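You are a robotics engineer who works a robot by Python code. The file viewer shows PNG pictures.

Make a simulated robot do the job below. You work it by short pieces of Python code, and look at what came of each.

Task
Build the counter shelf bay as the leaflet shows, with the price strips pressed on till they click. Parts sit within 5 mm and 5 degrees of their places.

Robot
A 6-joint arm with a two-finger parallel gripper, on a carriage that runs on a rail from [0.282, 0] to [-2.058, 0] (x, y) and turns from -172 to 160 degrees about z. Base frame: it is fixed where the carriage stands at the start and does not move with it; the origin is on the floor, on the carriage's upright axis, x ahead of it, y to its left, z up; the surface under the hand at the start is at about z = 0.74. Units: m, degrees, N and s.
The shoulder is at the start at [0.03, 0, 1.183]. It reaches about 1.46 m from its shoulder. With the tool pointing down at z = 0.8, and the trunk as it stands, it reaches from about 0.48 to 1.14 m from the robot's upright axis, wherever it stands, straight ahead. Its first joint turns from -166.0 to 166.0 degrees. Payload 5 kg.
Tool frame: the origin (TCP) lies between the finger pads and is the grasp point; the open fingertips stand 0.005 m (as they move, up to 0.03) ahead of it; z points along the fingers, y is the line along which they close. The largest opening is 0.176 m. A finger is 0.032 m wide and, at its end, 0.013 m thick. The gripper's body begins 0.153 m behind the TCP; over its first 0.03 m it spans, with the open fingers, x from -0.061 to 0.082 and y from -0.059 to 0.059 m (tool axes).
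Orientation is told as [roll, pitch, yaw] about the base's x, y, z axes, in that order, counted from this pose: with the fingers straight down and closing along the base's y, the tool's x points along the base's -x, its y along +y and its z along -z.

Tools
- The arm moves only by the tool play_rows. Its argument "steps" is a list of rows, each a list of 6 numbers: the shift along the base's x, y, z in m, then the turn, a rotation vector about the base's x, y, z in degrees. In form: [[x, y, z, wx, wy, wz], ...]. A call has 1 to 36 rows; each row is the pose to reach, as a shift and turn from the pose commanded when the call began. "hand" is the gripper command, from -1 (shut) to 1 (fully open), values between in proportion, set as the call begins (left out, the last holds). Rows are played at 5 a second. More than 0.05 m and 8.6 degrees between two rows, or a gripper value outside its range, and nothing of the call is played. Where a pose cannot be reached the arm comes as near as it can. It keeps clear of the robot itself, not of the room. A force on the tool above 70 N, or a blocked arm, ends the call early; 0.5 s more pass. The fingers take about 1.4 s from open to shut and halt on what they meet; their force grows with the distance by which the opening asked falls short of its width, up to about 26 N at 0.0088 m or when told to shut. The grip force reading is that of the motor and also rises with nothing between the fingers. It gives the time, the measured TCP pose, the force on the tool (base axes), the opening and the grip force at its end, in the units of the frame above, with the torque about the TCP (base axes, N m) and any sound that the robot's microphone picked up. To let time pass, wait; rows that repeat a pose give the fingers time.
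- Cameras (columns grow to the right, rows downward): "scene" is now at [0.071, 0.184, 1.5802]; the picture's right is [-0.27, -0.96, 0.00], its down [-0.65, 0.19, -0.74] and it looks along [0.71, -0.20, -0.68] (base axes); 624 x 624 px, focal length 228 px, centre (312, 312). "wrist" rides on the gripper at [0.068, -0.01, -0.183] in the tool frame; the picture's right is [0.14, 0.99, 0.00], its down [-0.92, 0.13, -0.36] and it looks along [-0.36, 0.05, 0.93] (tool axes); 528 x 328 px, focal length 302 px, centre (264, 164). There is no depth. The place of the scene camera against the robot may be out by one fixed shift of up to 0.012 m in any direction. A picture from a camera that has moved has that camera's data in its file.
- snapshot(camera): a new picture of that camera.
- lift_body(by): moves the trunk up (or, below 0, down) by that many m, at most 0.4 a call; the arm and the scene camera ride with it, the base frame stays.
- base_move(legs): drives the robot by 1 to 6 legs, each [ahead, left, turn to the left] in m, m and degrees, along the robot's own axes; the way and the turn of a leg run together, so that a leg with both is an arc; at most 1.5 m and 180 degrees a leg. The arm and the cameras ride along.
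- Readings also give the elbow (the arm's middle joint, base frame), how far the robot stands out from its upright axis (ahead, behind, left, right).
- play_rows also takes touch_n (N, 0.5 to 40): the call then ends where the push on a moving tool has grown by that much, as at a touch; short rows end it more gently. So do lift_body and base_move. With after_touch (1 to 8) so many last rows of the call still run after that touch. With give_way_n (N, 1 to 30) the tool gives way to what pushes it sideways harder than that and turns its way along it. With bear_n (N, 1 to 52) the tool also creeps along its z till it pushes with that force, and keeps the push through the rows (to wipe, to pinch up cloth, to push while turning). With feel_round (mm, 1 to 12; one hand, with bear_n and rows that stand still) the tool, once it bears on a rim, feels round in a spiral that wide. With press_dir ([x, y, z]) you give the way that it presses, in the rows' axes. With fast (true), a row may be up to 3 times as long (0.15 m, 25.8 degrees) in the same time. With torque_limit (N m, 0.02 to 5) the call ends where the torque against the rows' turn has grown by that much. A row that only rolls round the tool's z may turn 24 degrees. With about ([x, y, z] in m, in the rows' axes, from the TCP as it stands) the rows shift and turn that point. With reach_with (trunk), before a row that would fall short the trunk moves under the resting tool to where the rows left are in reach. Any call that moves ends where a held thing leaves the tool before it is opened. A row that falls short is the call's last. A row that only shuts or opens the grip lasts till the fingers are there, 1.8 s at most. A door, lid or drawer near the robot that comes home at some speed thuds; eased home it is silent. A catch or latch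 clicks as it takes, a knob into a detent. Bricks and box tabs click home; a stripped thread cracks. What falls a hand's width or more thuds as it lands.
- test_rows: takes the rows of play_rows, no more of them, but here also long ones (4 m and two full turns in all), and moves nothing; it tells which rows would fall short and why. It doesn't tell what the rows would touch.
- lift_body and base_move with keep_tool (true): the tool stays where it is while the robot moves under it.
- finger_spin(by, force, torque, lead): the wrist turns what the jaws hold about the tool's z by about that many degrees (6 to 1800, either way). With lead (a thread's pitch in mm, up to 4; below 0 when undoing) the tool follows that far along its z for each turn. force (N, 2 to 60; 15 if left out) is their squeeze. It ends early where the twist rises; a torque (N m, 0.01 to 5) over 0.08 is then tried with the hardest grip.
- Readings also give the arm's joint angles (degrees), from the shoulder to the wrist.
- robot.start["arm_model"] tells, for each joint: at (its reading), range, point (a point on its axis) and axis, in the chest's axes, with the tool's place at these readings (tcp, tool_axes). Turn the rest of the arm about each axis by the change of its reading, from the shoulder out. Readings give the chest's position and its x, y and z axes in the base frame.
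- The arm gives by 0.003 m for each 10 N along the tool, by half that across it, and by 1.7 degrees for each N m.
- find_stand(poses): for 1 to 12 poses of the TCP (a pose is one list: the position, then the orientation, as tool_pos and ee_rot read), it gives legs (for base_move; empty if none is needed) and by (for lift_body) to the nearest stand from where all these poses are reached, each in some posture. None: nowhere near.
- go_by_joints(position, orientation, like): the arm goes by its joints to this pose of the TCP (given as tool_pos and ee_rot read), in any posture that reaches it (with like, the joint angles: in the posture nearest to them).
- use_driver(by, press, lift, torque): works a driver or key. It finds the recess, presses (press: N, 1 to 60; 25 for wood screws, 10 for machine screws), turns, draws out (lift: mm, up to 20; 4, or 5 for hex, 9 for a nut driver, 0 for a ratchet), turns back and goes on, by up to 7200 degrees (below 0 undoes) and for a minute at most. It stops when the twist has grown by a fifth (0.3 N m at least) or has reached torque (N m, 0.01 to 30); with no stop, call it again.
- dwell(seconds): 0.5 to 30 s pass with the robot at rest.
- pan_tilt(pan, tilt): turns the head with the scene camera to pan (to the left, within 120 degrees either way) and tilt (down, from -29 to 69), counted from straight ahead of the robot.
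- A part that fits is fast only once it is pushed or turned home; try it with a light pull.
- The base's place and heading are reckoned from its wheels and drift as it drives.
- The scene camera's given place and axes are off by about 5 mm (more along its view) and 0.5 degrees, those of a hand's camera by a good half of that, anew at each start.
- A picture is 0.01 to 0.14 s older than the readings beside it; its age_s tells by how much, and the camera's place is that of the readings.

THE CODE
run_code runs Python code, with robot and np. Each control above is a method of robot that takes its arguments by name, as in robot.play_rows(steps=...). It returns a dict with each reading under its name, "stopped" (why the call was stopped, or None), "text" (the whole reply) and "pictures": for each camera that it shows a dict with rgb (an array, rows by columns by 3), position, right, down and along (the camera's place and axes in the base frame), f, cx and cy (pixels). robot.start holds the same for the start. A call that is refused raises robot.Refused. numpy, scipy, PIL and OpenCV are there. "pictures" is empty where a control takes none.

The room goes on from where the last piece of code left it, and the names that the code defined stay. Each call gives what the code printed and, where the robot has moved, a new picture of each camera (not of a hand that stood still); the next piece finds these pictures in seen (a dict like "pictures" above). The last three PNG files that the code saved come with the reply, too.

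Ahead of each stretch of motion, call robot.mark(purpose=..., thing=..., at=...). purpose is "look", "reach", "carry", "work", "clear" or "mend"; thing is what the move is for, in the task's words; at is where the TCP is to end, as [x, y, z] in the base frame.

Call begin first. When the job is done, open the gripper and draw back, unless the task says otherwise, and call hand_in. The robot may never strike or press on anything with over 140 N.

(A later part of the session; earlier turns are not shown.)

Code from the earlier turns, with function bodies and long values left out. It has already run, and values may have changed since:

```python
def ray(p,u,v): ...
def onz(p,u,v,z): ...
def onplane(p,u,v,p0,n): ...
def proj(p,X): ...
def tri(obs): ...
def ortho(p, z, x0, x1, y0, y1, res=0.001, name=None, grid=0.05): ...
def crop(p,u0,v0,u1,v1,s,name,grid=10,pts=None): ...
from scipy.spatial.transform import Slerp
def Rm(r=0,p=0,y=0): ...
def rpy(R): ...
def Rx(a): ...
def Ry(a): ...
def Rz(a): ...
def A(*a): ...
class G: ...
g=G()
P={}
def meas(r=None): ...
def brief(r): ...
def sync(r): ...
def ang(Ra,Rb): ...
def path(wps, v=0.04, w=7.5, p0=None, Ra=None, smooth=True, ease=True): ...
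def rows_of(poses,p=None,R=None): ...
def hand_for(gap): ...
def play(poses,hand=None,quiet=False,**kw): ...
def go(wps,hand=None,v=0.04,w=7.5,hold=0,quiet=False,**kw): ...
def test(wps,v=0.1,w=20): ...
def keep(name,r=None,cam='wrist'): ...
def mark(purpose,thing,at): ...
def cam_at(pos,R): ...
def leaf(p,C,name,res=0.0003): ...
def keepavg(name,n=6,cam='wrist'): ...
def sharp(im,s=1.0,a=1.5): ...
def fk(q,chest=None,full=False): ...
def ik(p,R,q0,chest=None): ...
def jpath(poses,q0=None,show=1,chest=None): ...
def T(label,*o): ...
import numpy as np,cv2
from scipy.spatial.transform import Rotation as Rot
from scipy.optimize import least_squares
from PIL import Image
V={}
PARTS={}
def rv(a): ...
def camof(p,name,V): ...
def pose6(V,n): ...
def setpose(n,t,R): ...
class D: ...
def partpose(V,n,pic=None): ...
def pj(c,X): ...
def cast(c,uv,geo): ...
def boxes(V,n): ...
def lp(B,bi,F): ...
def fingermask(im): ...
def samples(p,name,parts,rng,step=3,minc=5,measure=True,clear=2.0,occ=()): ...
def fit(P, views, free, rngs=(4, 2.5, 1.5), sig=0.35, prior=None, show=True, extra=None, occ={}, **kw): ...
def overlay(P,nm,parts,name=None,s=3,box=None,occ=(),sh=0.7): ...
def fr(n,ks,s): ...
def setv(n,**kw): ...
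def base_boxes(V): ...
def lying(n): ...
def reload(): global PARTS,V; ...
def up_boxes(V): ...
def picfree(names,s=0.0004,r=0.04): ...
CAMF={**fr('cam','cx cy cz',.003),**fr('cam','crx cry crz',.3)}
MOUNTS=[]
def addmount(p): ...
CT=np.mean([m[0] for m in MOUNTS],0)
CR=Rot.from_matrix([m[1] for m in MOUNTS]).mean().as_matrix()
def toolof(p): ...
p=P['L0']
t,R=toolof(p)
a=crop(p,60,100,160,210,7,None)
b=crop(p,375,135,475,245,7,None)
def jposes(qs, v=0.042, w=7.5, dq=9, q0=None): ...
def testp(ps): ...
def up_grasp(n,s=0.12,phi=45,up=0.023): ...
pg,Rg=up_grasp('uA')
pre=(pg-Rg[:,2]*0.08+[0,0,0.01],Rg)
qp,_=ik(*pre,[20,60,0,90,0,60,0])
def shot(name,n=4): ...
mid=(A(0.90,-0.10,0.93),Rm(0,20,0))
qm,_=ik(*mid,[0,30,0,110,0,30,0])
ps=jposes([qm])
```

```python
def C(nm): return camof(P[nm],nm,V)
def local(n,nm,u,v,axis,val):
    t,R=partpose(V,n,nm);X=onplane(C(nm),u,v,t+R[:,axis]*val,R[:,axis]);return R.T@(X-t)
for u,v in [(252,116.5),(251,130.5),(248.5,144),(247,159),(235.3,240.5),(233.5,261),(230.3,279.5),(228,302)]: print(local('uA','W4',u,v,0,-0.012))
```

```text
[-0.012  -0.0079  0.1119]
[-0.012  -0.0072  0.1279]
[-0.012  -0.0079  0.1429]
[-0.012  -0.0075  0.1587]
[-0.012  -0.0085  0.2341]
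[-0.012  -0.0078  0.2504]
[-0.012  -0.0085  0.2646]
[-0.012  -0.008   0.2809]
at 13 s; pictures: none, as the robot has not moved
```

```python
def up_boxes(V):
    d=D(V,'U') # local: z along the upright from its foot, -x = front
    o=[(-d.h,d.h,-d.h,d.h,0,d.L,0)]
    for s in(-1,1): o+=[(s*d.g,s*d.g2,-d.rw,d.rw,d.r0,d.r1,0)]
    for z in(d.p0,d.p1): o+=[(-d.h-d.pd,-d.h,-d.pw,d.pw,z-d.pl,z,2)]
    for i in range(8):
        for s in(-1,1): o+=[(-d.h-1e-4,-d.h,s*d.my-d.mw,s*d.my+d.mw,d.m0+i*d.mp,d.m0+i*d.mp+d.ml,1)]
    return o
setv('U',mp=.0305,m0=.049,ml=.016,my=.0075,mw=.0016)
PARTS['uA']=(up_boxes,lying('uA'));PARTS['uB']=(up_boxes,lying('uB'))
free={**fr('base','x y',.01),'base.z':.003,'base.rz':2,**fr('B','xf xb w hd lt lw lh wt sy so si hs hw q0 q1 qy qw',.003),
 **fr('uA','x y',.01),'uA.rz':2,**fr('uB','x y',.01),'uB.rz':2,**fr('U','h L g2 rw r0 r1 p0 p1 pl pd pw my mw m0 mp ml',.002),**CAMF,'img.bias':.001,
 **picfree(['W1','W2','W3','W4'],.0007,.1),**fr('W0','dx dy',.004),'W0.dz':.0007,**fr('W0','drx dry',.1),'W0.drz':.2}
def zero(free): return {k:0. for k in free if k.startswith('cam.') or k.split('.')[0] in P}
VW={'W0':['base','uA','uB'],'W1':['base','uA','uB'],'W2':['base'],'W3':['base','uA'],'W4':['uA','uB','base']}
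fit(P,VW,free,(3,2,1.5,1.2),show=2,prior=zero(free),clear=1.5)
overlay(P,'W4',['uB','uA'],'b.png',4,[100,0,400,328])
```

```text
W0/base n424 m0.10  W0/uA n107 m0.13  W0/uB n114 m0.14  W1/base n427 m0.08  W1/uA n95 m0.10  W1/uB n110 m0.10  W2/base n483 m0.07  W3/base n608 m0.10  W3/uA n122 m0.14  W4/uA n360 m0.08  W4/uB n212 m0.10  W4/base n208 m0.14
base.x=1037.2(1.1)  base.y=-62.6(2.6)  base.z=738.7(1.2)  base.rz=-3.16(0.11)  B.xf=175.2(0.4)  B.xb=24.8(0.1)  B.w=190.2(0.4)  B.hd=29.1(0.2)  B.lt=3.3(0.1)  B.lw=181.1(1.0)  B.lh=9.0(0.3)  B.wt=6.9(0.0)  B.sy=165.3(0.3)  B.so=17.1(0.1)  B.si=12.3(0.1)  B.hs=69.0(0.3)  B.hw=68.4(0.3)  B.q0=-125.7(0.3)  B.q1=-74.6(0.3)  B.qy=60.1(0.1)  B.qw=2.0(0.1)  uA.x=650.7(1.0)  uA.y=-291.4(2.6)  uA.rz=-0.81(0.11)  uB.x=637.2(1.1)  uB.y=-411.6(2.6)  uB.rz=3.98(0.11)  U.h=11.9(0.1)  U.L=311.3(0.7)  U.g2=5.4(0.2)  U.rw=18.0(0.1)  U.r0=41.8(0.4)  U.r1=282.1(0.7)  U.p0=95.6(0.3)  U.p1=204.5(0.5)  U.pl=29.9(0.2)  U.pd=23.7(0.1)  U.pw=5.9(0.0)  U.my=8.0(0.0)  U.mw=2.1(0.0)  U.m0=47.6(0.3)  U.mp=30.8(0.1)  U.ml=15.4(1.0)  cam.cx=9.5(2.5)  cam.cy=0.9(1.0)  cam.cz=0.5(1.1)  cam.crx=-0.07(0.07)  cam.cry=-0.02(0.05)  cam.crz=-0.16(0.11)  img.bias=0.9(0.1)  W1.dx=-0.4(0.5)  W1.dy=-0.0(0.5)  W1.dz=-0.1(0.4)  W1.drx=0.01(0.06)  W1.dry=-0.00(0.07)  W1.drz=0.00(0.05)  W2.dx=0.5(0.6)  W2.dy=0.7(0.5)  W2.dz=-0.8(0.5)  W2.drx=0.08(0.07)  W2.dry=0.01(0.07)  W2.drz=0.07(0.06)  W3.dx=1.0(0.5)  W3.dy=0.3(0.4)  W3.dz=0.5(0.4)  W3.drx=-0.13(0.06)  W3.dry=0.11(0.06)  W3.drz=0.01(0.05)  W4.dx=-0.6(0.6)  W4.dy=-0.5(0.5)  W4.dz=0.3(0.6)  W4.drx=-0.02(0.08)  W4.dry=0.00(0.07)  W4.drz=0.03(0.06)  W0.dx=-1.2(0.8)  W0.dy=0.2(0.8)  W0.dz=0.6(0.5)  W0.drx=0.05(0.06)  W0.dry=-0.14(0.06)  W0.drz=0.01(0.06)
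at 13 s; pictures: b.png
```

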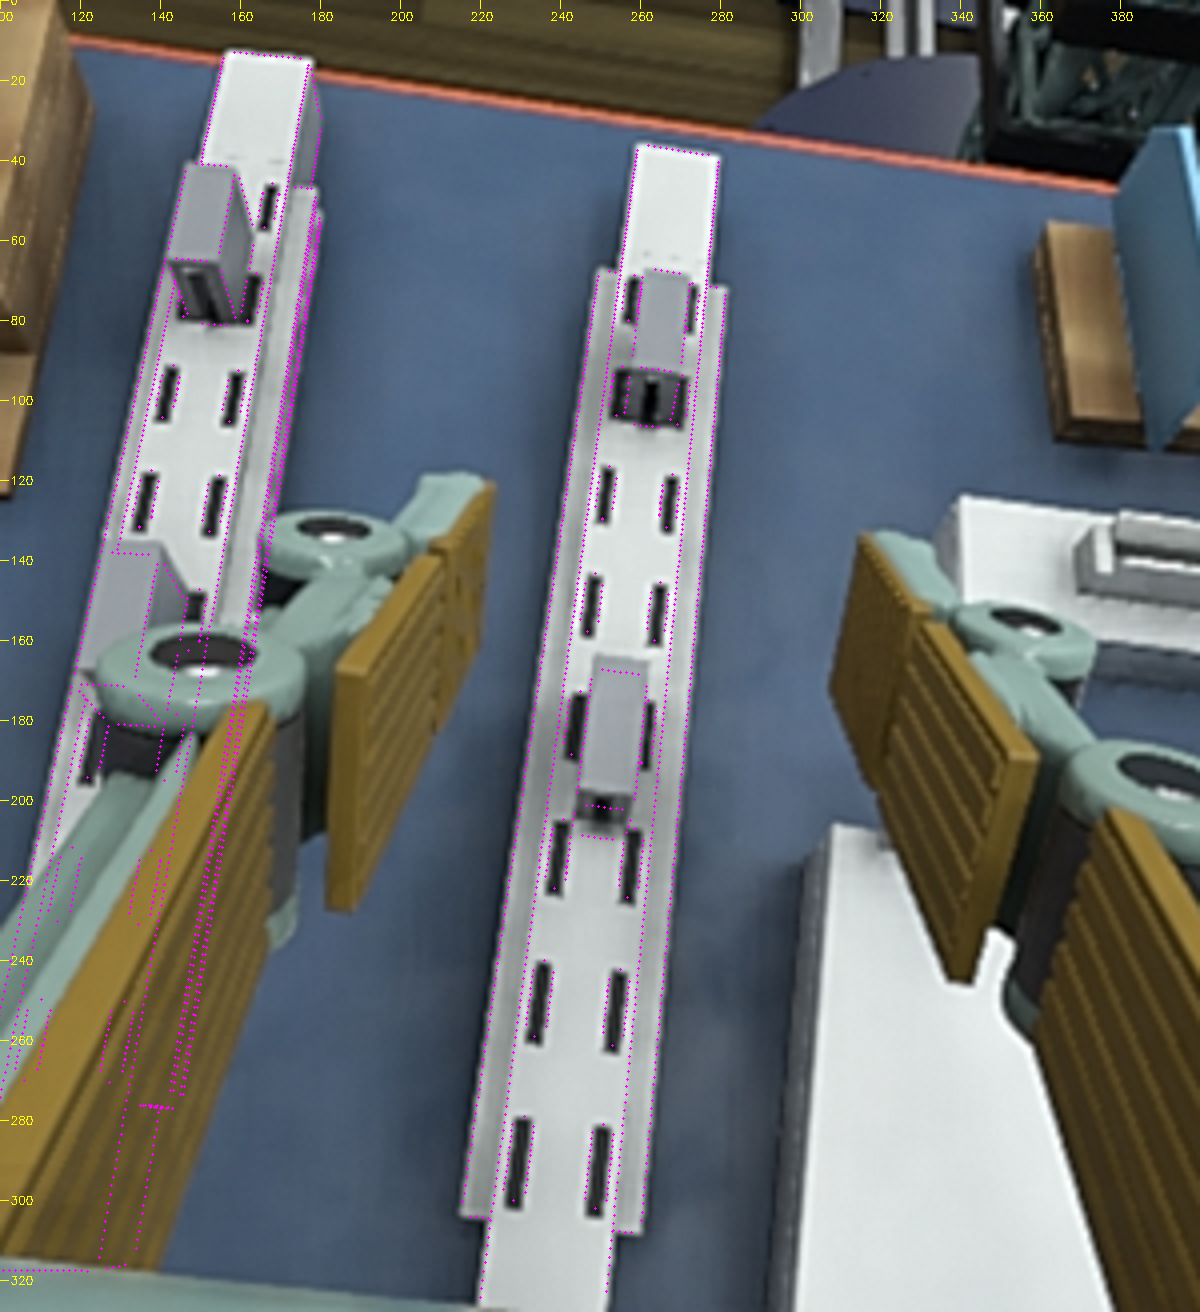

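```python
p=P['W4']
a=crop(p,175,110,235,235,8,None);b=crop(p,300,125,360,250,8,None)
Image.fromarray(np.hstack([a,b])).save('a.png')
def tooltrue(V,nm):
    t,R=toolof(P[nm]);d=np.array([V.get(nm+'.d'+k,0.) for k in 'xyz']);dr=rv([V.get(nm+'.dr'+k,0.) for k in 'xyz'])
    o=np.array(P[nm]['position']);return o+d+dr@(t-o),dr@R
FP=[('L0',.176,1,-1,131.6,117.5),('L0',.176,-1,-1,132.4,164.5),('L0',.176,1,1,403.5,154),('L0',.176,-1,1,389.3,196),
    ('W4',.066,1,-1,223.7,121),('W4',.066,1,1,315,133.3),('W4',.066,-1,1,307,172.5)]
setv('F',hw=.015,L0=.003,W4=.025)
def fingerres(W):
    o=[]
    for nm,gap,sx,sy,u,v in FP:
        t,R=tooltrue(W,nm);uv,_=pj(camof(P[nm],nm,W),t+R@A(sx*W['F.hw'],sy*gap/2,W['F.'+nm]));o+=list((uv-[u,v])/0.5)
    return o
setv('U',p1=.2015,p0=.0955)
V['cam.cx']=-.0014
for k in ['base.y','uA.y','uB.y']: V[k]-=0.0108
free.update(fr('F','hw L0 W4',.005))
fit(P,VW,free,(2,1.5,1.2),show=2,prior=zero(free),clear=1.5,extra=fingerres);print(np.round(fingerres(V),1))
```

```text
W0/base n360 m0.10  W0/uA n108 m0.12  W0/uB n106 m0.12  W1/base n353 m0.08  W1/uA n94 m0.10  W1/uB n102 m0.09  W2/base n458 m0.06  W3/base n409 m0.10  W3/uA n126 m0.10  W4/uA n351 m0.08  W4/uB n221 m0.09  W4/base n138 m0.14
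base.x=1037.6(0.7)  base.y=-74.0(0.5)  base.z=738.3(1.1)  base.rz=-3.30(0.08)  B.xf=174.2(0.4)  B.xb=24.8(3.0)  B.w=190.0(0.4)  B.hd=29.5(0.3)  B.lt=1.0(0.3)  B.lw=181.1(3.0)  B.lh=9.0(3.0)  B.wt=7.0(0.0)  B.sy=165.1(0.4)  B.so=17.1(0.1)  B.si=12.2(0.1)  B.hs=69.3(0.3)  B.hw=68.8(0.3)  B.q0=-125.5(0.3)  B.q1=-74.6(0.3)  B.qy=60.0(0.1)  B.qw=1.9(0.1)  uA.x=651.9(0.7)  uA.y=-301.3(0.7)  uA.rz=-0.98(0.09)  uB.x=638.1(0.8)  uB.y=-421.4(0.8)  uB.rz=3.83(0.09)  U.h=11.9(0.1)  U.L=310.4(0.7)  U.g2=5.5(0.2)  U.rw=18.0(0.1)  U.r0=42.0(0.4)  U.r1=284.2(0.8)  U.p0=95.7(0.3)  U.p1=201.1(0.5)  U.pl=30.1(0.2)  U.pd=23.8(0.1)  U.pw=5.9(0.0)  U.my=8.0(0.0)  U.mw=2.0(0.0)  U.m0=47.8(0.3)  U.mp=30.7(0.1)  U.ml=14.9(0.7)  cam.cx=-1.2(0.2)  cam.cy=0.4(0.5)  cam.cz=1.0(1.0)  cam.crx=-0.09(0.07)  cam.cry=-0.08(0.05)  cam.crz=0.01(0.07)  img.bias=0.7(0.1)  W1.dx=-0.5(0.6)  W1.dy=0.4(0.5)  W1.dz=-0.4(0.4)  W1.drx=-0.02(0.06)  W1.dry=0.07(0.07)  W1.drz=0.00(0.05)  W2.dx=0.5(0.6)  W2.dy=0.7(0.5)  W2.dz=-1.5(0.4)  W2.drx=-0.01(0.06)  W2.dry=0.02(0.07)  W2.drz=0.05(0.06)  W3.dx=0.2(0.5)  W3.dy=0.1(0.4)  W3.dz=0.8(0.4)  W3.drx=-0.08(0.06)  W3.dry=0.08(0.06)  W3.drz=0.02(0.05)  W4.dx=0.2(0.6)  W4.dy=-0.6(0.5)  W4.dz=1.0(0.4)  W4.drx=0.09(0.07)  W4.dry=0.00(0.07)  W4.drz=-0.01(0.06)  W0.dx=-1.3(0.8)  W0.dy=0.7(0.7)  W0.dz=0.3(0.5)  W0.drx=0.05(0.06)  W0.dry=-0.10(0.07)  W0.drz=0.05(0.06)  F.hw=15.7(0.1)  F.L0=3.2(1.1)  F.W4=27.3(1.3)
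[-0.1  0.5  0.3 -1.1 -0.7  0.3  0.2  1.   0.1 -0.4  0.  -0.3 -0.4  0.7]
at 13 s; pictures: a.png
```

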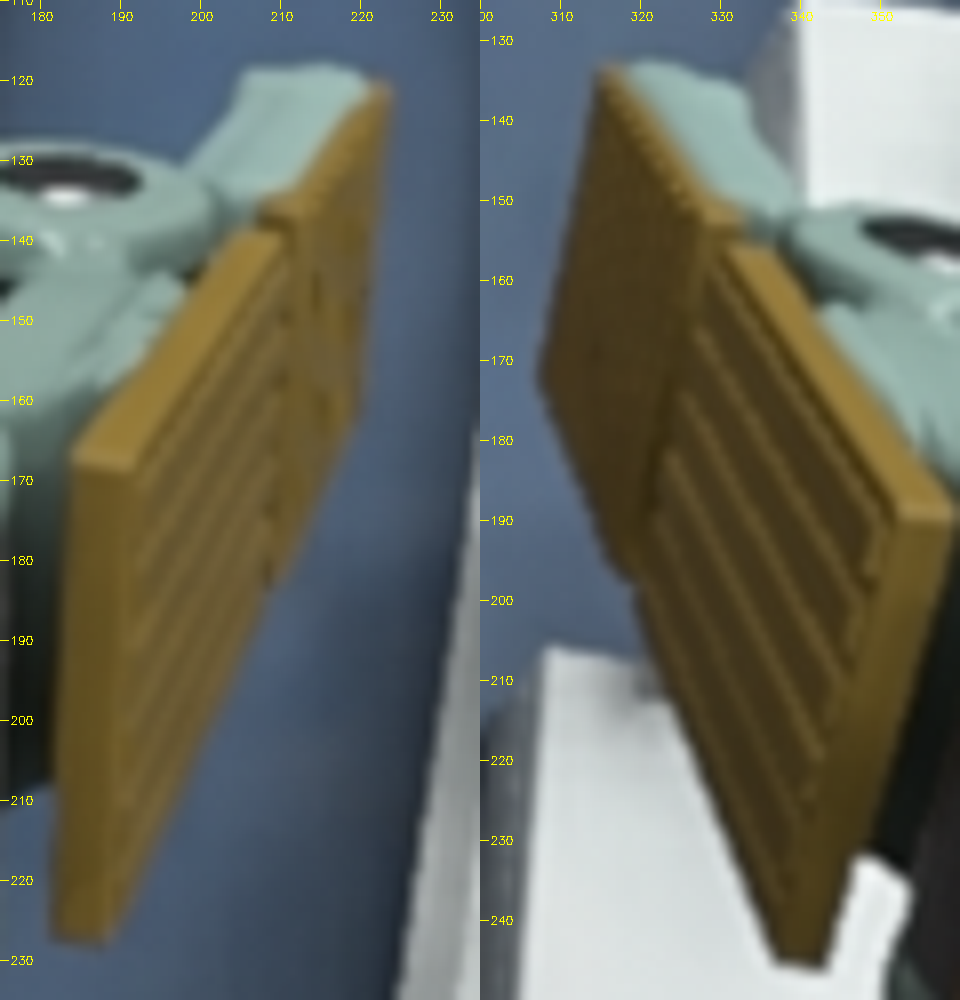

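```python
setv('B',xf=.175,lt=.004,lh=.009)
def tipz(gap): return float(np.interp(gap,[0,.066,.12,.176],[.030,.029,.021,.005]))
def grip_boxes(gap):
    h=gap/2;t=tipz(gap);o=[(-.061,.082,-.059,.059,-.26,-.153,0),(.05,.10,-.05,.04,-.23,-.165,0),(-.05,.05,-.05,.05,-.39,-.26,0)]
    for s in(-1,1):
        o+=[(-.016,.016,s*h,s*(h+.013),t-.03,t,0),(-.019,.019,s*h,s*(h+.03),t-.11,t-.03,0),(-.019,.019,s*min(h,.02),s*max(h+.03,.059),-.153,t-.11,0)]
    B=np.array(o)
    for k in(0,2,4):B[:,k:k+2]=np.sort(B[:,k:k+2],1)
    return B
def surf(B,d=0.006):
    o=[]
    for b in B:
        ax=[np.linspace(b[k],b[k+1],max(2,int((b[k+1]-b[k])/d)+1)) for k in(0,2,4)]
        X=np.stack(np.meshgrid(*ax,indexing='ij'),-1);m=np.ones(X.shape[:3],bool);m[1:-1,1:-1,1:-1]=False;o.append(X[m])
    return np.concatenate(o)
def sdist(X,t,R,B):
    Y=(X-t)@R;best=9
    for b in B:
        q=np.maximum(b[[0,2,4]]-Y,Y-b[[1,3,5]]);d=np.linalg.norm(np.maximum(q,0),axis=1)+np.minimum(q.max(1),0);best=min(best,d.min())
    return best
PARTS['table']=(lambda V:[(.62,1.33,-.7,.575,.7,.7395,0)],lambda V,p:(np.zeros(3),np.eye(3)))
PARTS['leaflet']=(lambda V:[(0,.004,-.21,.21,0,.3,0)],lambda V,p:(A(1.04,.36,.74),Ry(30)))
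def clear(poses,gap,env,held=None,every=1):
    Xg=surf(grip_boxes(gap),.008);geo={n:(*partpose(V,n),boxes(V,n)) for n in env};out=[]
    if held: n,(ht,hR)=held;Xh=surf(boxes(V,n),.008)@hR.T+ht
    for i,(p,R) in list(enumerate(poses))[::every]:
        a=min((sdist(Xg@R.T+p,*geo[n]),n) for n in env);s='%d g:%.0f %s'%(i,a[0]*1e3,a[1])
        if held: b=min((sdist(Xh@R.T+p,*geo[n]),n) for n in env);s+=' h:%.0f %s'%(b[0]*1e3,b[1])
        out.append(s)
    print(' | '.join(out))
pg,Rg=up_grasp('uA',up=0.0245);print(pg)
ps=path([(pg-Rg[:,2]*0.02,Rg),(pg,Rg,0.012)],v=0.03);clear(ps,.066,['table','base','uB'])
mark('reach','upright',pg)
play(ps)
go([(pg,Rg)],hand=-1)
shot('W5')
```

```text
[ 0.7964 -0.3038  0.7747]
0 g:33 base | 1 g:23 base | 2 g:15 table | 3 g:7 table | 4 g:3 table
time 14.0 | tool_pos [0.7957, -0.3038, 0.7759] | ee_rot [0.2, 44.9, -0.7] | force [0.3, 0.2, -0.5] | torque [0.03, 0.01, 0.0] | f_gap 0.0659 | f_force 0.1 | joint angles [20.9, 65.4, 0.0, 88.3, -15.0, 70.0, -9.5]
   >> joints allow a turn about the tool's z of: [180.0, -160.0]
time 15.0 | tool_pos [0.796, -0.3038, 0.7747] | ee_rot [0.2, 44.9, -0.6] | force [-0.6, -0.4, -0.8] | torque [0.03, -0.11, 0.04] | f_gap 0.0359 | f_force 26.1 | joint angles [21.0, 65.3, 0.0, 88.4, -14.9, 70.0, -9.5]
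   >> mean force: [-0.3, 0.25, 0.13]
   >> joints allow a turn about the tool's z of: [180.0, -160.0]
W5 cam-derived minus commanded: mm [-1.5  1.  -1.4] deg [ 0.21 -0.21  0.21]
at 15 s; pictures: scene, wrist
```

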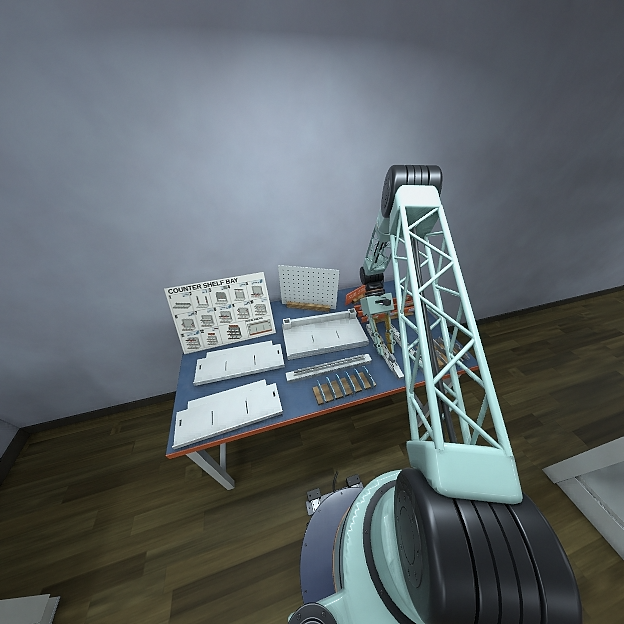

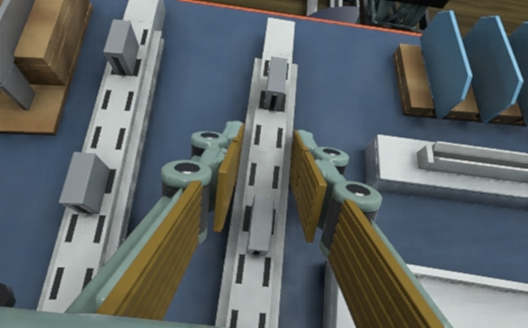

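```python
HB={}
def hold(n,src_part,nm):
    # part n rides with the tool; start from src_part's place at picture nm
    t,R=partpose(V,src_part,nm);tt,TR=tooltrue(V,nm);HB[n]=(TR.T@(t-tt),TR.T@R)
    for k in 'x y z rx ry rz'.split(): V[n+'.'+k]=0.
    def f(W,pic):
        ht,hR=inhand(n,W)
        tt,TR=tooltrue(W,pic) if pic else (g.p,g.R)
        return tt+TR@ht,TR@hR
    PARTS[n]=(PARTS[src_part][0],f)
def inhand(n,W=None):
    W=W or V;d,dR=pose6(W,n);t0,R0_=HB[n]   # d, dR in the part's axes, turned about the grasp point
    Rr=R0_@dR@R0_.T;c=A(0,0,0.02)
    return c+Rr@(t0-c)+R0_@d,R0_@dR
def dof(n,s=.003,r=1.5): return {**fr(n,'x y z',s),**fr(n,'rx ry rz',r)}
hold('hA','uA','W5')
f2={**dof('hA'),**picfree(['W5'],.001,.1)}
fit(P,{'W5':['hA','uB']},f2,(3,2,1.2),show=2,clear=1.5)
print(inhand('hA'))
overlay(P,'W5',['hA','uB'],'a.png',3,[0,0,528,328])
def basepose(): return partpose(V,'base')
def inbase(x,y,z): t,R=basepose(); return t+R@A(x,y,z)
def toolfor(n,t,R):
    ht,hR=inhand(n);TR=R@hR.T;return np.array(t)-TR@ht,TR
tb,Rb=basepose()
goal=toolfor('hA',inbase(0,-V['B.sy'],V['B.hs']+0.02),Rb);print(goal[0],rpy(goal[1]))
qg,_=ik(*goal,[20,40,0,125,-30,-30,10]);q1,_=ik(g.p+[0.005,0,0.07],g.R,g.last['joint angles']);print(q1,qg)
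qh,_=ik(goal[0]+[-0.02,0,0.04],goal[1],qg)
ps=jposes([q1,qh,qg]);ps[-1]=goal;jpath(ps);clear(ps,.036,['table','base','uB'],('uA',inhand('hA')));testp(ps)
```

```text
W5/hA n395 m0.09  W5/uB n406 m0.11
hA.x=2.0(0.1)  hA.y=1.1(0.0)  hA.z=-0.2(0.1)  hA.rx=0.09(0.01)  hA.ry=-0.12(0.07)  hA.rz=0.05(0.12)  W5.dx=0.8(0.2)  W5.dy=-0.7(0.2)  W5.dz=1.5(0.2)  W5.drx=0.01(0.05)  W5.dry=0.14(0.06)  W5.drz=-0.06(0.03)
(array([0.0837, 0.0008, 0.1188]), array([[-0.706 , -0.0057, -0.7082],
       [-0.0028,  1.    , -0.0053],
       [ 0.7082, -0.0018, -0.706 ]]))
[ 1.0031 -0.2375  0.9707] [ -0.4278 -45.0892  -2.8417]
[ 20.8505  60.5253   0.      89.1183 -14.4766  74.0897 -10.2856] [ 22.5012  39.1788   0.     129.3535 -24.1507 -34.4169   6.1738]
0 [ 0.798 -0.304  0.798] [ 0. 45. -1.] [ 21.  64.  89. -15.  71. -10.] d2  
1 [ 0.801 -0.304  0.84 ] [ 0. 45. -1.] [ 21.  61.  89. -15.  74. -10.] d3  
2 [ 0.812 -0.311  0.834] [-2. 39. -2.] [ 21.  59.  92. -15.  66.  -9.] d7  
3 [ 0.826 -0.317  0.825] [-4. 31. -3.] [ 21.  57.  96. -16.  58.  -7.] d9  
4 [ 0.842 -0.321  0.821] [-6. 24. -3.] [ 21.  54.  99. -17.  49.  -6.] d9  
5 [ 0.86  -0.323  0.821] [-7. 17. -3.] [ 22.  52. 103. -18.  40.  -4.] d9  
6 [ 0.879 -0.323  0.826] [-7.  9. -2.] [ 22.  50. 106. -19.  31.  -3.] d9  
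7 [ 0.899 -0.32   0.836] [-8.  2. -2.] [ 22.  48. 110. -20.  23.  -1.] d9  
8 [ 0.918 -0.313  0.851] [-8. -6. -2.] [ 22.  46. 113. -21.  14.   0.] d9  
9 [ 0.936 -0.304  0.872] [ -7. -13.  -1.] [ 22.  44. 116. -22.   5.   2.] d9  
10 [ 0.952 -0.293  0.896] [ -6. -21.  -1.] [ 23.  42. 120. -23.  -3.   3.] d9  
11 [ 0.965 -0.279  0.926] [ -5. -28.  -1.] [ 23.  40. 123. -24. -12.   5.] d9  
12 [ 0.975 -0.262  0.959] [ -4. -35.  -1.] [ 23.  37. 127. -25. -21.   6.] d9  
13 [ 0.982 -0.244  0.996] [ -1. -43.  -2.] [ 23.  35. 130. -26. -29.   8.] d8  
14 [ 0.995 -0.238  0.988] [ -0. -45.  -3.] [ 23.  37. 130. -25. -33.   7.] d4  
15 [ 1.003 -0.237  0.971] [ -0. -45.  -3.] [ 23.  39. 129. -24. -34.   6.] d2  
0 g:27 table h:22 table | 1 g:63 base h:50 base | 2 g:54 base h:41 table | 3 g:45 base h:15 table | 4 g:44 base h:-5 table | 5 g:45 base h:-20 table | 6 g:47 base h:-20 table | 7 g:50 base h:-19 table | 8 g:57 base h:-20 table | 9 g:66 base h:-10 table | 10 g:72 base h:11 table | 11 g:93 base h:21 base | 12 g:121 base h:22 base | 13 g:157 base h:44 base | 14 g:148 base h:37 base | 15 g:131 base h:20 base
16 every row is in reach
at 15 s; pictures: scene, wrist, a.png
```

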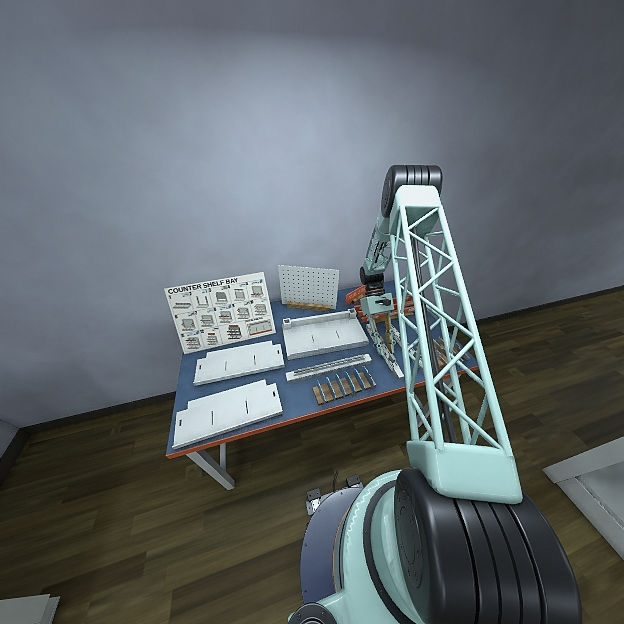

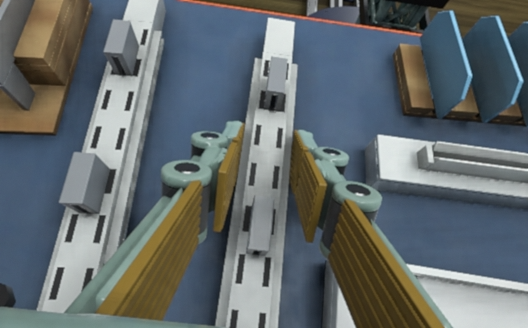

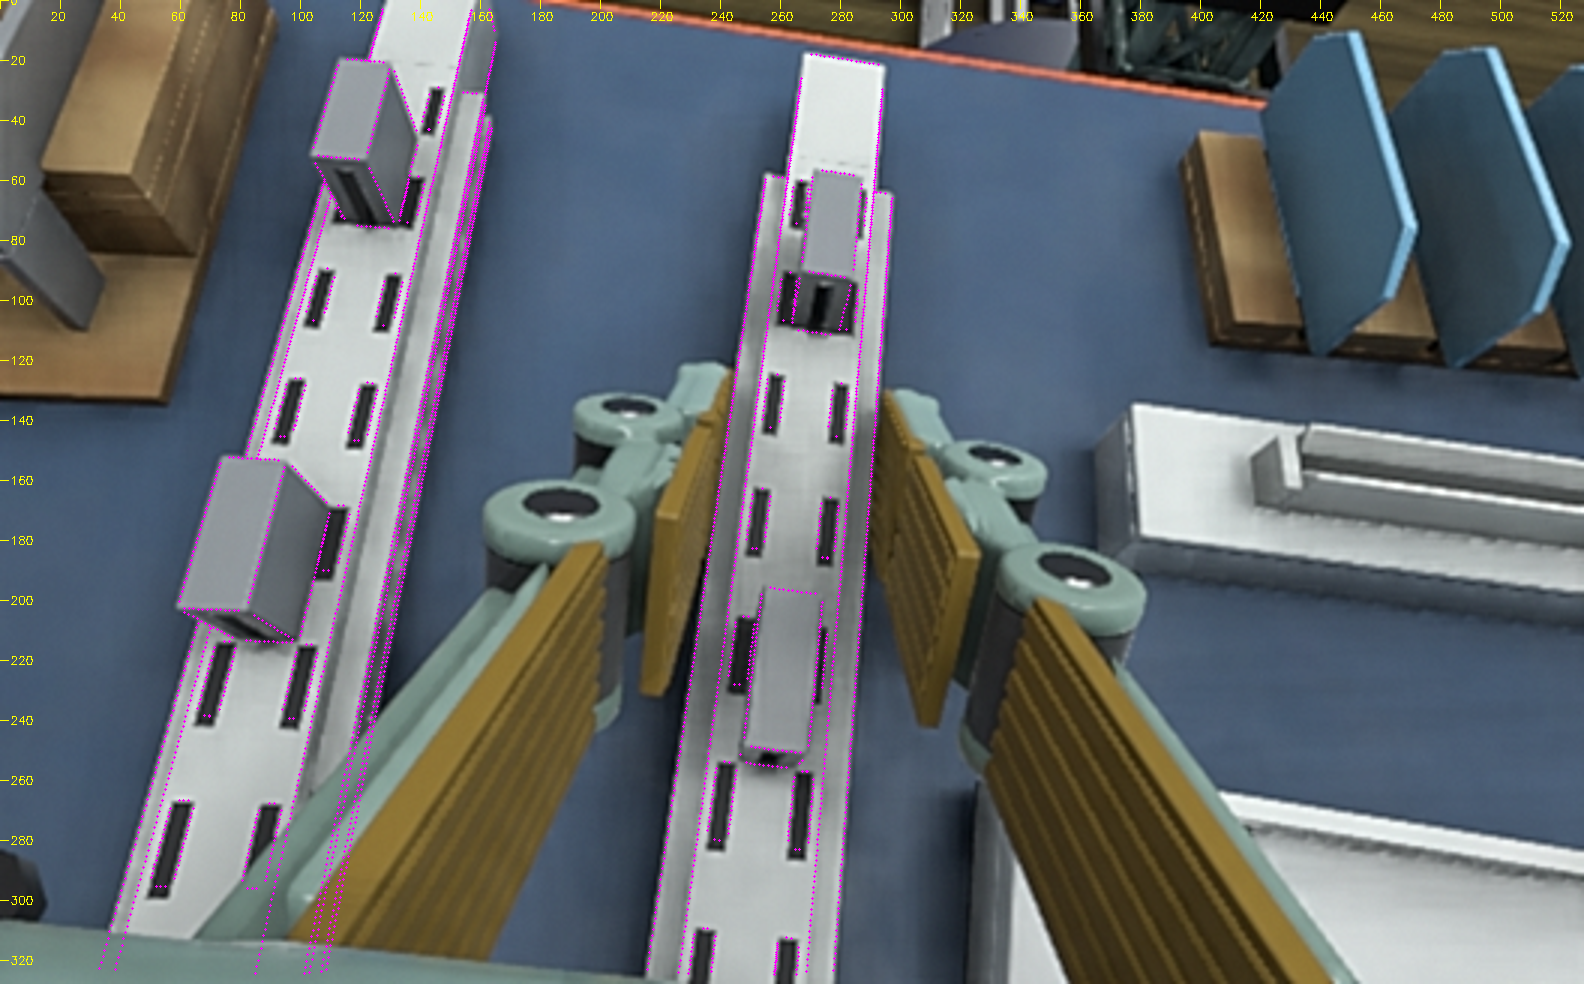

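```python
from scipy.interpolate import PchipInterpolator
def fuse(p,cmd=None):
    if 'raw' not in p: p['raw']={k:np.array(p[k]) for k in('position','right','down','along')}
    t,R=toolof(p['raw']);ts=[t,p['tcp']]+([cmd] if cmd is not None else [])
    t=np.mean(ts,0);R=Rot.from_matrix([R,p['R']]).mean().as_matrix();M=R@CR
    p.update(position=t+R@CT,right=M[:,0],down=M[:,1],along=M[:,2])
def shot(name,n=4,cmd=True):
    p=keepavg(name,n); addmount(p); p['cmd']=(g.p.copy(),g.R.copy()); fuse(p,g.p if cmd else None); t,R=toolof(p)
    print(name,'measured minus commanded: mm',np.round((t-g.p)*1e3,1),'deg',np.round(np.degrees(Rot.from_matrix(R@g.R.T).as_rotvec()),2)); return p
for k in ['W0','W1','W2','L0','W3','W4','W5']: fuse(P[k],P[k]['cmd'][0] if 'cmd' in P[k] else None)
def wposes(pts,Rg,qg,prog=None,v=0.042,w=7.5,dq=9,q0=None,p0=None):
    # TCP along a smooth curve through pts; wrist joints blend from now to the goal posture (prog: share done at each point)
    q=np.array(g.last['joint angles'] if q0 is None else q0,float);p0=g.p if p0 is None else p0
    qg,e=ik(np.array(pts[-1]),Rg,qg); assert e<0.05,e
    pts=np.array([p0]+list(pts),float);s=np.r_[0,np.cumsum(np.linalg.norm(np.diff(pts,axis=0),axis=1)+1e-4)];s/=s[-1]
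    cur=PchipInterpolator(s,pts);pr=PchipInterpolator(s,s if prog is None else [0]+list(prog))
    Q=[];F=[];x=q[[0,1,3]];ss=np.linspace(0,1,61)
    for t in ss:
        qq=q+(qg-q)*pr(t)
        def f(x): qq[[0,1,3]]=x;return fk(qq)[0]-cur(t)
        x=least_squares(f,x,method='lm').x;qq[[0,1,3]]=x;Q.append(qq.copy());F.append((cur(t),fk(qq)[1]))
    Q=np.array(Q)
    c=np.r_[0,np.cumsum([max(np.linalg.norm(F[i+1][0]-F[i][0])/v,ang(F[i][1],F[i+1][1])/w,np.abs(Q[i+1]-Q[i]).max()/dq) for i in range(len(Q)-1)])]
    n=int(np.ceil(c[-1]+1));d=np.ones(n);d[0]=.55;d[-1]=.45;tt=np.minimum(np.cumsum(d)/d.sum()*c[-1],c[-1])
    sl=Slerp(c,Rot.from_matrix([f[1] for f in F]))
    ps=[(cur(np.interp(t,c,ss)),sl(t).as_matrix()) for t in tt];ps[-1]=(pts[-1],Rg);g.qgoal=qg
    return ps
# refit with fused poses
VW['W5']=['hA','uB','base'];free.update(picfree(['W1','W2','W3','W4','W5'],.0005,.08));free.update(dof('hA'))
for k in ['B.lt','B.lh','B.xf','B.lw']: free.pop(k,None)
fit(P,VW,free,(2,1.2),show=2,prior=zero(free),clear=1.5,extra=fingerres)
print(inhand('hA'))
tb,Rb=basepose()
goal=toolfor('hA',inbase(0,-V['B.sy'],V['B.hs']+0.012),Rb)
ps=wposes([g.p+[0.004,0,0.06],(0.87,-0.29,0.94),goal[0]+[-0.03,-0.005,0.035],goal[0]],goal[1],qg,prog=[0.03,0.45,0.97,1])
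jpath(ps,show=2);clear(ps,.036,['table','base','uB'],('uA',inhand('hA')));testp(ps)
```

```text
W0/base n424 m0.10  W0/uA n105 m0.12  W0/uB n101 m0.10  W1/base n425 m0.08  W1/uA n94 m0.10  W1/uB n101 m0.10  W2/base n485 m0.08  W3/base n514 m0.11  W3/uA n136 m0.11  W4/uA n355 m0.08  W4/uB n216 m0.10  W4/base n223 m0.15  W5/hA n385 m0.10  W5/uB n419 m0.10  W5/base n105 m0.40
base.x=1037.4(0.4)  base.y=-74.4(0.4)  base.z=739.0(0.7)  base.rz=-3.38(0.07)  B.xb=24.8(3.0)  B.w=190.0(0.1)  B.hd=29.4(0.2)  B.wt=6.9(0.0)  B.sy=165.0(0.1)  B.so=17.1(0.0)  B.si=12.2(0.1)  B.hs=69.3(0.2)  B.hw=68.7(0.2)  B.q0=-125.5(0.2)  B.q1=-74.5(0.3)  B.qy=60.1(0.0)  B.qw=2.0(0.0)  uA.x=653.9(0.5)  uA.y=-301.4(0.4)  uA.rz=-1.05(0.07)  uB.x=639.5(0.6)  uB.y=-421.7(0.5)  uB.rz=3.86(0.07)  U.h=11.9(0.0)  U.L=308.1(0.4)  U.g2=5.6(0.1)  U.rw=18.0(0.0)  U.r0=42.0(0.3)  U.r1=282.0(0.4)  U.p0=95.9(0.2)  U.p1=201.0(0.3)  U.pl=30.0(0.1)  U.pd=23.8(0.1)  U.pw=6.0(0.0)  U.my=8.0(0.0)  U.mw=2.1(0.0)  U.m0=47.9(0.2)  U.mp=30.7(0.0)  U.ml=14.3(0.6)  cam.cx=-1.3(0.2)  cam.cy=1.0(0.3)  cam.cz=0.2(0.6)  cam.crx=-0.00(0.05)  cam.cry=-0.04(0.04)  cam.crz=0.05(0.07)  img.bias=0.7(0.0)  W1.dx=-0.4(0.4)  W1.dy=0.4(0.4)  W1.dz=-0.1(0.3)  W1.drx=-0.00(0.05)  W1.dry=0.06(0.05)  W1.drz=0.01(0.04)  W2.dx=0.1(0.4)  W2.dy=0.4(0.3)  W2.dz=-1.0(0.3)  W2.drx=0.01(0.05)  W2.dry=0.04(0.06)  W2.drz=0.07(0.04)  W3.dx=0.4(0.3)  W3.dy=0.1(0.3)  W3.dz=0.3(0.2)  W3.drx=-0.03(0.04)  W3.dry=0.05(0.05)  W3.drz=0.01(0.04)  W4.dx=0.5(0.3)  W4.dy=-0.0(0.3)  W4.dz=0.0(0.3)  W4.drx=0.02(0.05)  W4.dry=0.07(0.05)  W4.drz=-0.10(0.04)  W0.dx=-1.2(0.5)  W0.dy=0.7(0.6)  W0.dz=0.2(0.4)  W0.drx=-0.01(0.05)  W0.dry=-0.11(0.06)  W0.drz=-0.01(0.04)  F.hw=15.7(0.1)  F.L0=2.4(0.7)  F.W4=26.5(1.0)  W5.dx=-0.3(0.3)  W5.dy=-0.2(0.3)  W5.dz=0.9(0.3)  W5.drx=0.02(0.06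)  W5.dry=-0.09(0.05)  W5.drz=0.05(0.04)  hA.x=1.3(0.6)  hA.y=1.1(0.1)  hA.z=0.4(0.6)  hA.rx=0.14(0.06)  hA.ry=-0.00(0.10)  hA.rz=0.13(0.13)
(array([0.084 , 0.001 , 0.1177]), array([[-0.7045, -0.0054, -0.7096],
       [-0.0014,  1.    , -0.0061],
       [ 0.7097, -0.0033, -0.7045]]))
0 [ 0.797 -0.304  0.797] [-0. 44. -1.] [ 21.  63.  90. -15.  69.  -9.] d2  
2 [ 0.81  -0.303  0.866] [-4. 33. -2.] [ 21.  53.  98. -16.  60.  -8.] d6  
4 [ 0.833 -0.298  0.901] [-6. 19. -2.] [ 20.  45. 106. -17.  46.  -6.] d7  
6 [ 0.858 -0.293  0.929] [-8.  4. -1.] [ 21.  39. 114. -18.  30.  -4.] d8  
8 [ 0.886 -0.284  0.953] [ -8. -10.  -1.] [ 21.  35. 121. -19.  13.  -1.] d9  
10 [ 0.913 -0.271  0.973] [ -7. -23.  -1.] [ 22.  33. 127. -21.  -4.   1.] d9  
12 [ 0.943 -0.255  0.99 ] [ -5. -36.  -2.] [ 23.  33. 131. -22. -21.   3.] d9  
14 [ 0.994 -0.239  0.978] [ -1. -45.  -3.] [ 23.  38. 131. -23. -35.   5.] d5  
15 [ 1.003 -0.238  0.963] [ -1. -45.  -3.] [ 22.  40. 129. -23. -35.   5.] d2  
0 g:25 table h:18 table | 1 g:60 base h:48 table | 2 g:75 base h:61 table | 3 g:82 base h:64 table | 4 g:92 base h:65 table | 5 g:105 base h:67 table | 6 g:120 base h:69 table | 7 g:131 base h:72 table | 8 g:142 base h:62 base | 9 g:154 base h:57 base | 10 g:157 base h:61 base | 11 g:159 base h:66 base | 12 g:159 base h:64 base | 13 g:160 base h:47 base | 14 g:138 base h:28 base | 15 g:122 base h:12 base
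16 every row is in reach
at 15 s; pictures: scene, wrist
```

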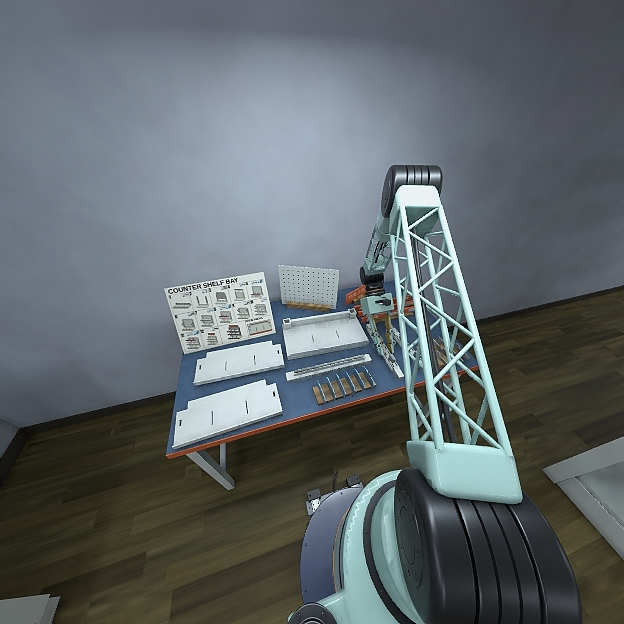

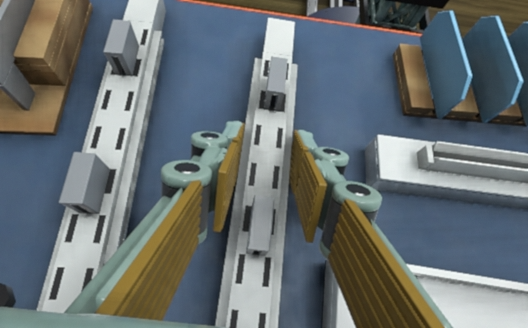

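```python
goal=toolfor('hA',inbase(0,-V['B.sy'],V['B.hs']+0.008),Rb)
ps=wposes([g.p+[0.004,0,0.06],(0.87,-0.29,0.94),goal[0]+[-0.02,-0.003,0.035],goal[0]],goal[1],qg,prog=[0.03,0.45,0.97,1],v=0.036,w=6.5)
mark('carry','upright',goal[0]-[0,0,0.048])
play(ps+[ps[-1]]);shot('W6')
overlay(P,'W6',['hA','base'],'a.png',3,[0,0,528,328]);overlay(P,'W6',['hA','base'],'b.png',10,[235,0,335,80])
```

```text
time 19.1 | tool_pos [1.0021, -0.2378, 0.9593] | ee_rot [-0.7, -45.2, -2.6] | force [-0.3, -0.3, -2.5] | torque [0.02, 0.03, 0.01] | f_gap 0.0359 | f_force 25.2 | joint angles [22.4, 40.2, 0.0, 129.5, -22.9, -35.5, 4.8]
   >> joints allow a turn about the tool's z of: [160.0, -170.0]
W6 measured minus commanded: mm [-0.4  0.2  1. ] deg [-0.16  0.05  0.18]
at 19 s; pictures: scene, wrist, a.png, b.png
```

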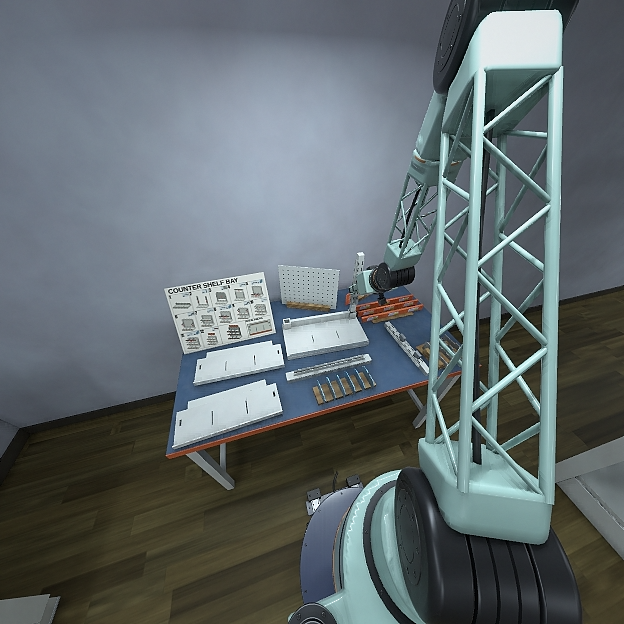

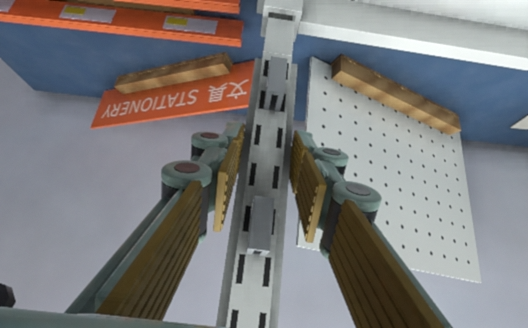

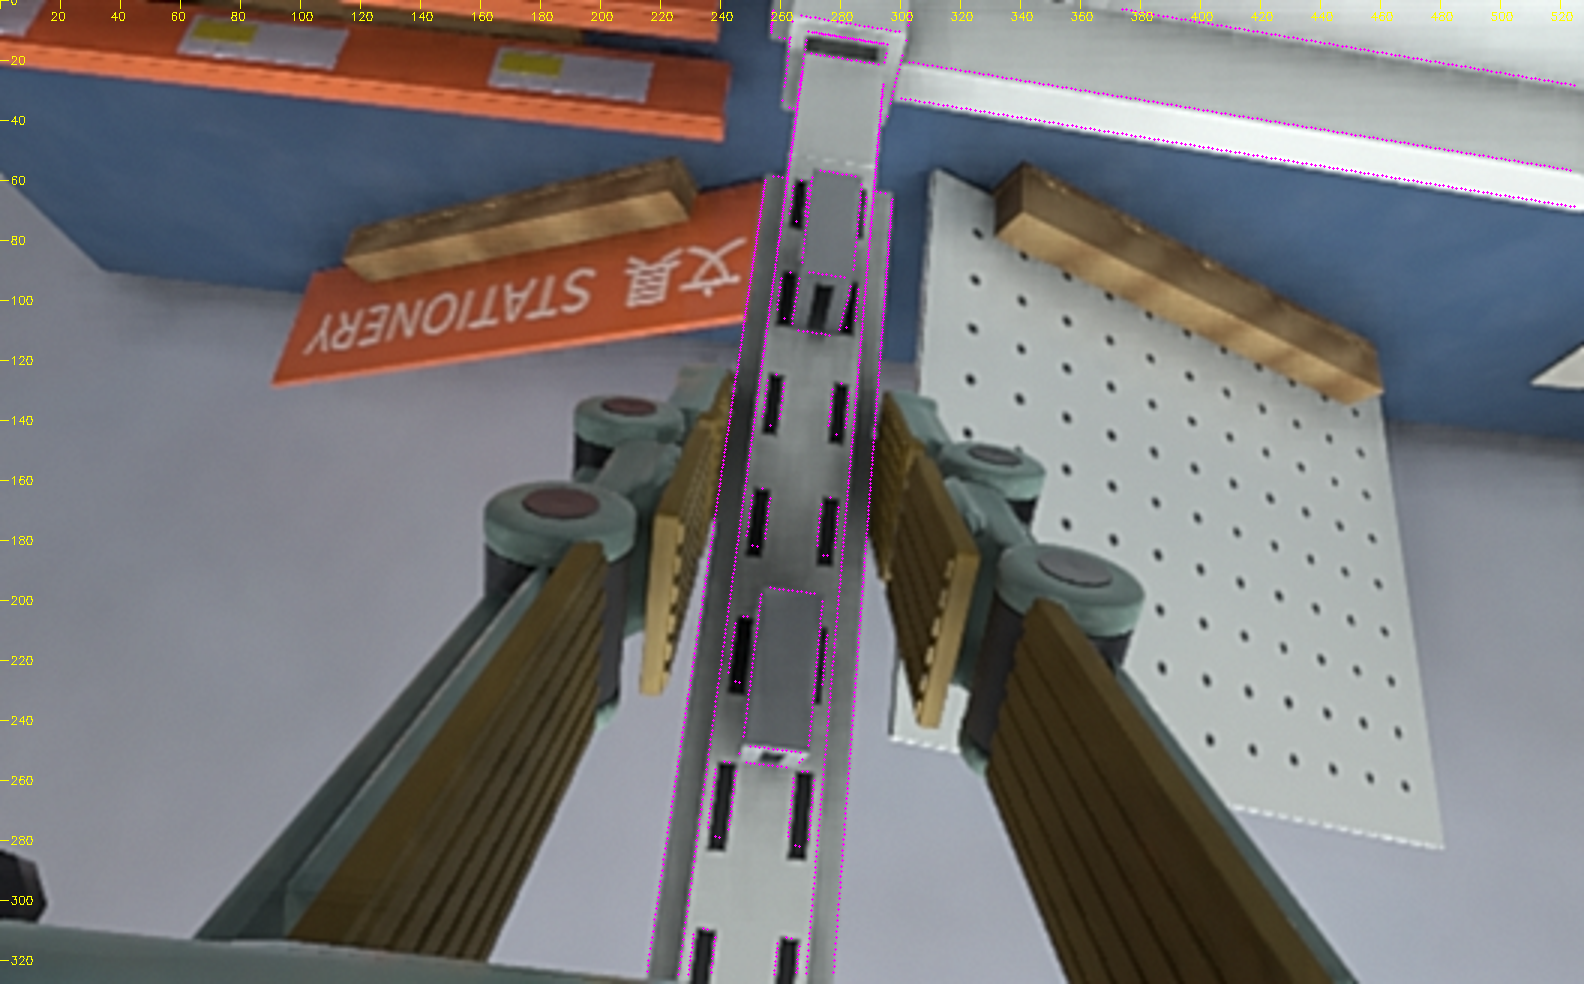

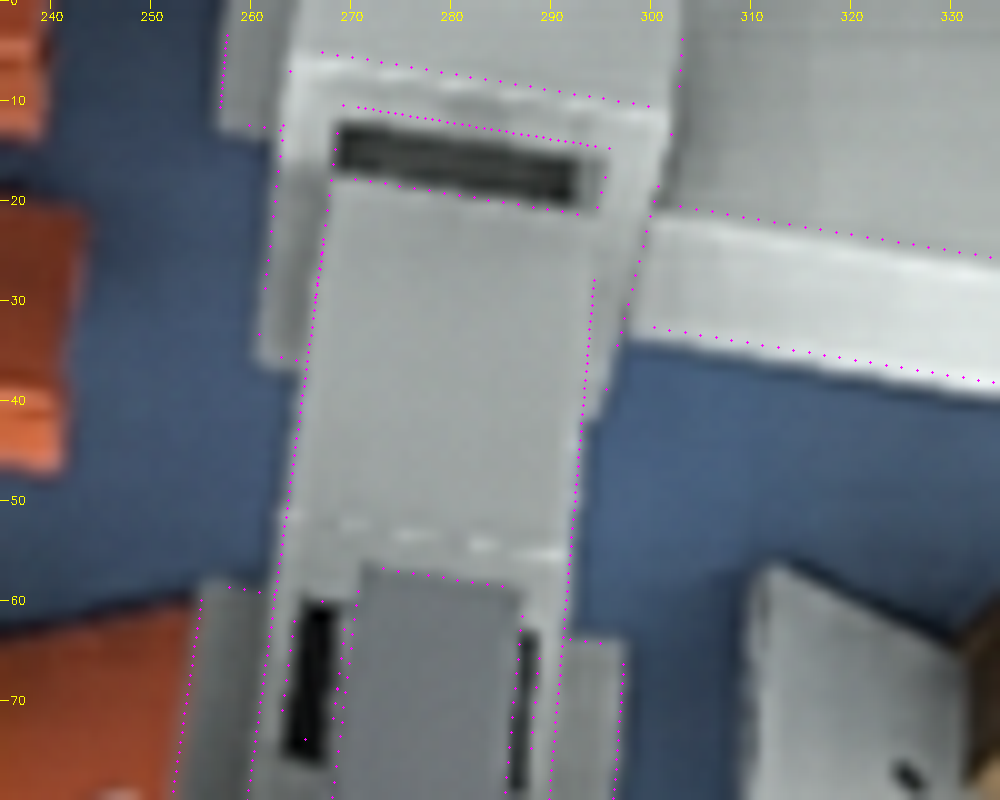

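```python
def rel(n,nm,ref='base'):
    t,R=partpose(V,n,nm);tb,Rb=partpose(V,ref,nm)
    a,b=Rb.T@(t-tb),np.degrees(Rot.from_matrix(Rb.T@R).as_rotvec());print(n,'in',ref,'mm',np.round(a*1e3,1),'deg',np.round(b,2));return a,b
VW['W6']=['hA','base'];free.update(picfree(['W6'],.0005,.08))
free['F.L0']=.0015;pri=zero(free);pri['F.L0']=.004
fit(P,VW,free,(2.5,1.5,1.2),show=2,prior=pri,clear=1.5,extra=fingerres)
rel('hA','W6');print(V['B.sy'],V['B.hs'])
overlay(P,'W6',['hA','base'],'b.png',10,[235,0,335,80])
```

```text
W0/base n422 m0.11  W0/uA n112 m0.10  W0/uB n107 m0.10  W1/base n428 m0.08  W1/uA n100 m0.10  W1/uB n106 m0.07  W2/base n480 m0.08  W3/base n512 m0.11  W3/uA n139 m0.11  W4/uA n396 m0.08  W4/uB n222 m0.09  W4/base n223 m0.16  W5/hA n415 m0.10  W5/uB n413 m0.09  W5/base n135 m0.11  W6/hA n401 m0.11  W6/base n253 m0.07
base.x=1037.3(0.3)  base.y=-74.4(0.3)  base.z=739.6(0.5)  base.rz=-3.38(0.06)  B.xb=24.9(0.4)  B.w=189.9(0.1)  B.hd=29.3(0.2)  B.wt=7.0(0.0)  B.sy=165.0(0.1)  B.so=17.1(0.0)  B.si=12.2(0.0)  B.hs=69.1(0.2)  B.hw=68.5(0.2)  B.q0=-125.4(0.2)  B.q1=-74.5(0.3)  B.qy=60.1(0.0)  B.qw=1.9(0.0)  uA.x=654.1(0.4)  uA.y=-301.5(0.4)  uA.rz=-1.02(0.06)  uB.x=640.2(0.5)  uB.y=-421.6(0.4)  uB.rz=3.85(0.06)  U.h=11.9(0.0)  U.L=307.4(0.4)  U.g2=5.6(0.1)  U.rw=18.0(0.0)  U.r0=41.8(0.2)  U.r1=281.7(0.3)  U.p0=95.7(0.2)  U.p1=200.9(0.3)  U.pl=30.0(0.1)  U.pd=23.8(0.1)  U.pw=6.0(0.0)  U.my=8.0(0.0)  U.mw=2.0(0.0)  U.m0=47.7(0.2)  U.mp=30.7(0.0)  U.ml=17.1(0.1)  cam.cx=-1.4(0.2)  cam.cy=1.3(0.3)  cam.cz=-0.3(0.4)  cam.crx=0.04(0.05)  cam.cry=-0.02(0.04)  cam.crz=0.06(0.06)  img.bias=0.7(0.0)  W1.dx=-0.4(0.4)  W1.dy=0.3(0.3)  W1.dz=-0.1(0.3)  W1.drx=-0.01(0.04)  W1.dry=0.04(0.05)  W1.drz=0.02(0.04)  W2.dx=0.2(0.4)  W2.dy=0.3(0.3)  W2.dz=-1.1(0.3)  W2.drx=0.01(0.04)  W2.dry=0.02(0.05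)  W2.drz=0.07(0.04)  W3.dx=0.3(0.3)  W3.dy=0.1(0.3)  W3.dz=0.3(0.2)  W3.drx=-0.03(0.04)  W3.dry=0.06(0.05)  W3.drz=0.02(0.04)  W4.dx=0.0(0.3)  W4.dy=-0.2(0.3)  W4.dz=0.2(0.3)  W4.drx=0.07(0.05)  W4.dry=0.03(0.05)  W4.drz=-0.06(0.04)  W0.dx=-1.3(0.5)  W0.dy=0.6(0.5)  W0.dz=0.1(0.4)  W0.drx=-0.02(0.05)  W0.dry=-0.15(0.05)  W0.drz=0.00(0.04)  F.hw=15.7(0.1)  F.L0=2.0(0.6)  F.W4=26.2(0.9)  W5.dx=0.4(0.3)  W5.dy=-0.1(0.3)  W5.dz=0.9(0.3)  W5.drx=-0.02(0.06)  W5.dry=-0.02(0.05)  W5.drz=-0.02(0.04)  hA.x=0.9(0.4)  hA.y=1.1(0.1)  hA.z=0.8(0.4)  hA.rx=0.12(0.05)  hA.ry=0.05(0.08)  hA.rz=0.01(0.11)  W6.dx=-0.1(0.4)  W6.dy=0.2(0.4)  W6.dz=-0.1(0.4)  W6.drx=0.02(0.05)  W6.dry=0.05(0.07)  W6.drz=-0.01(0.05)
hA in base mm [  -1.3 -165.    77.7] deg [-0.17  0.14  0.04]
0.16497423828788674 0.0691084014446097
at 19 s; pictures: b.png
```

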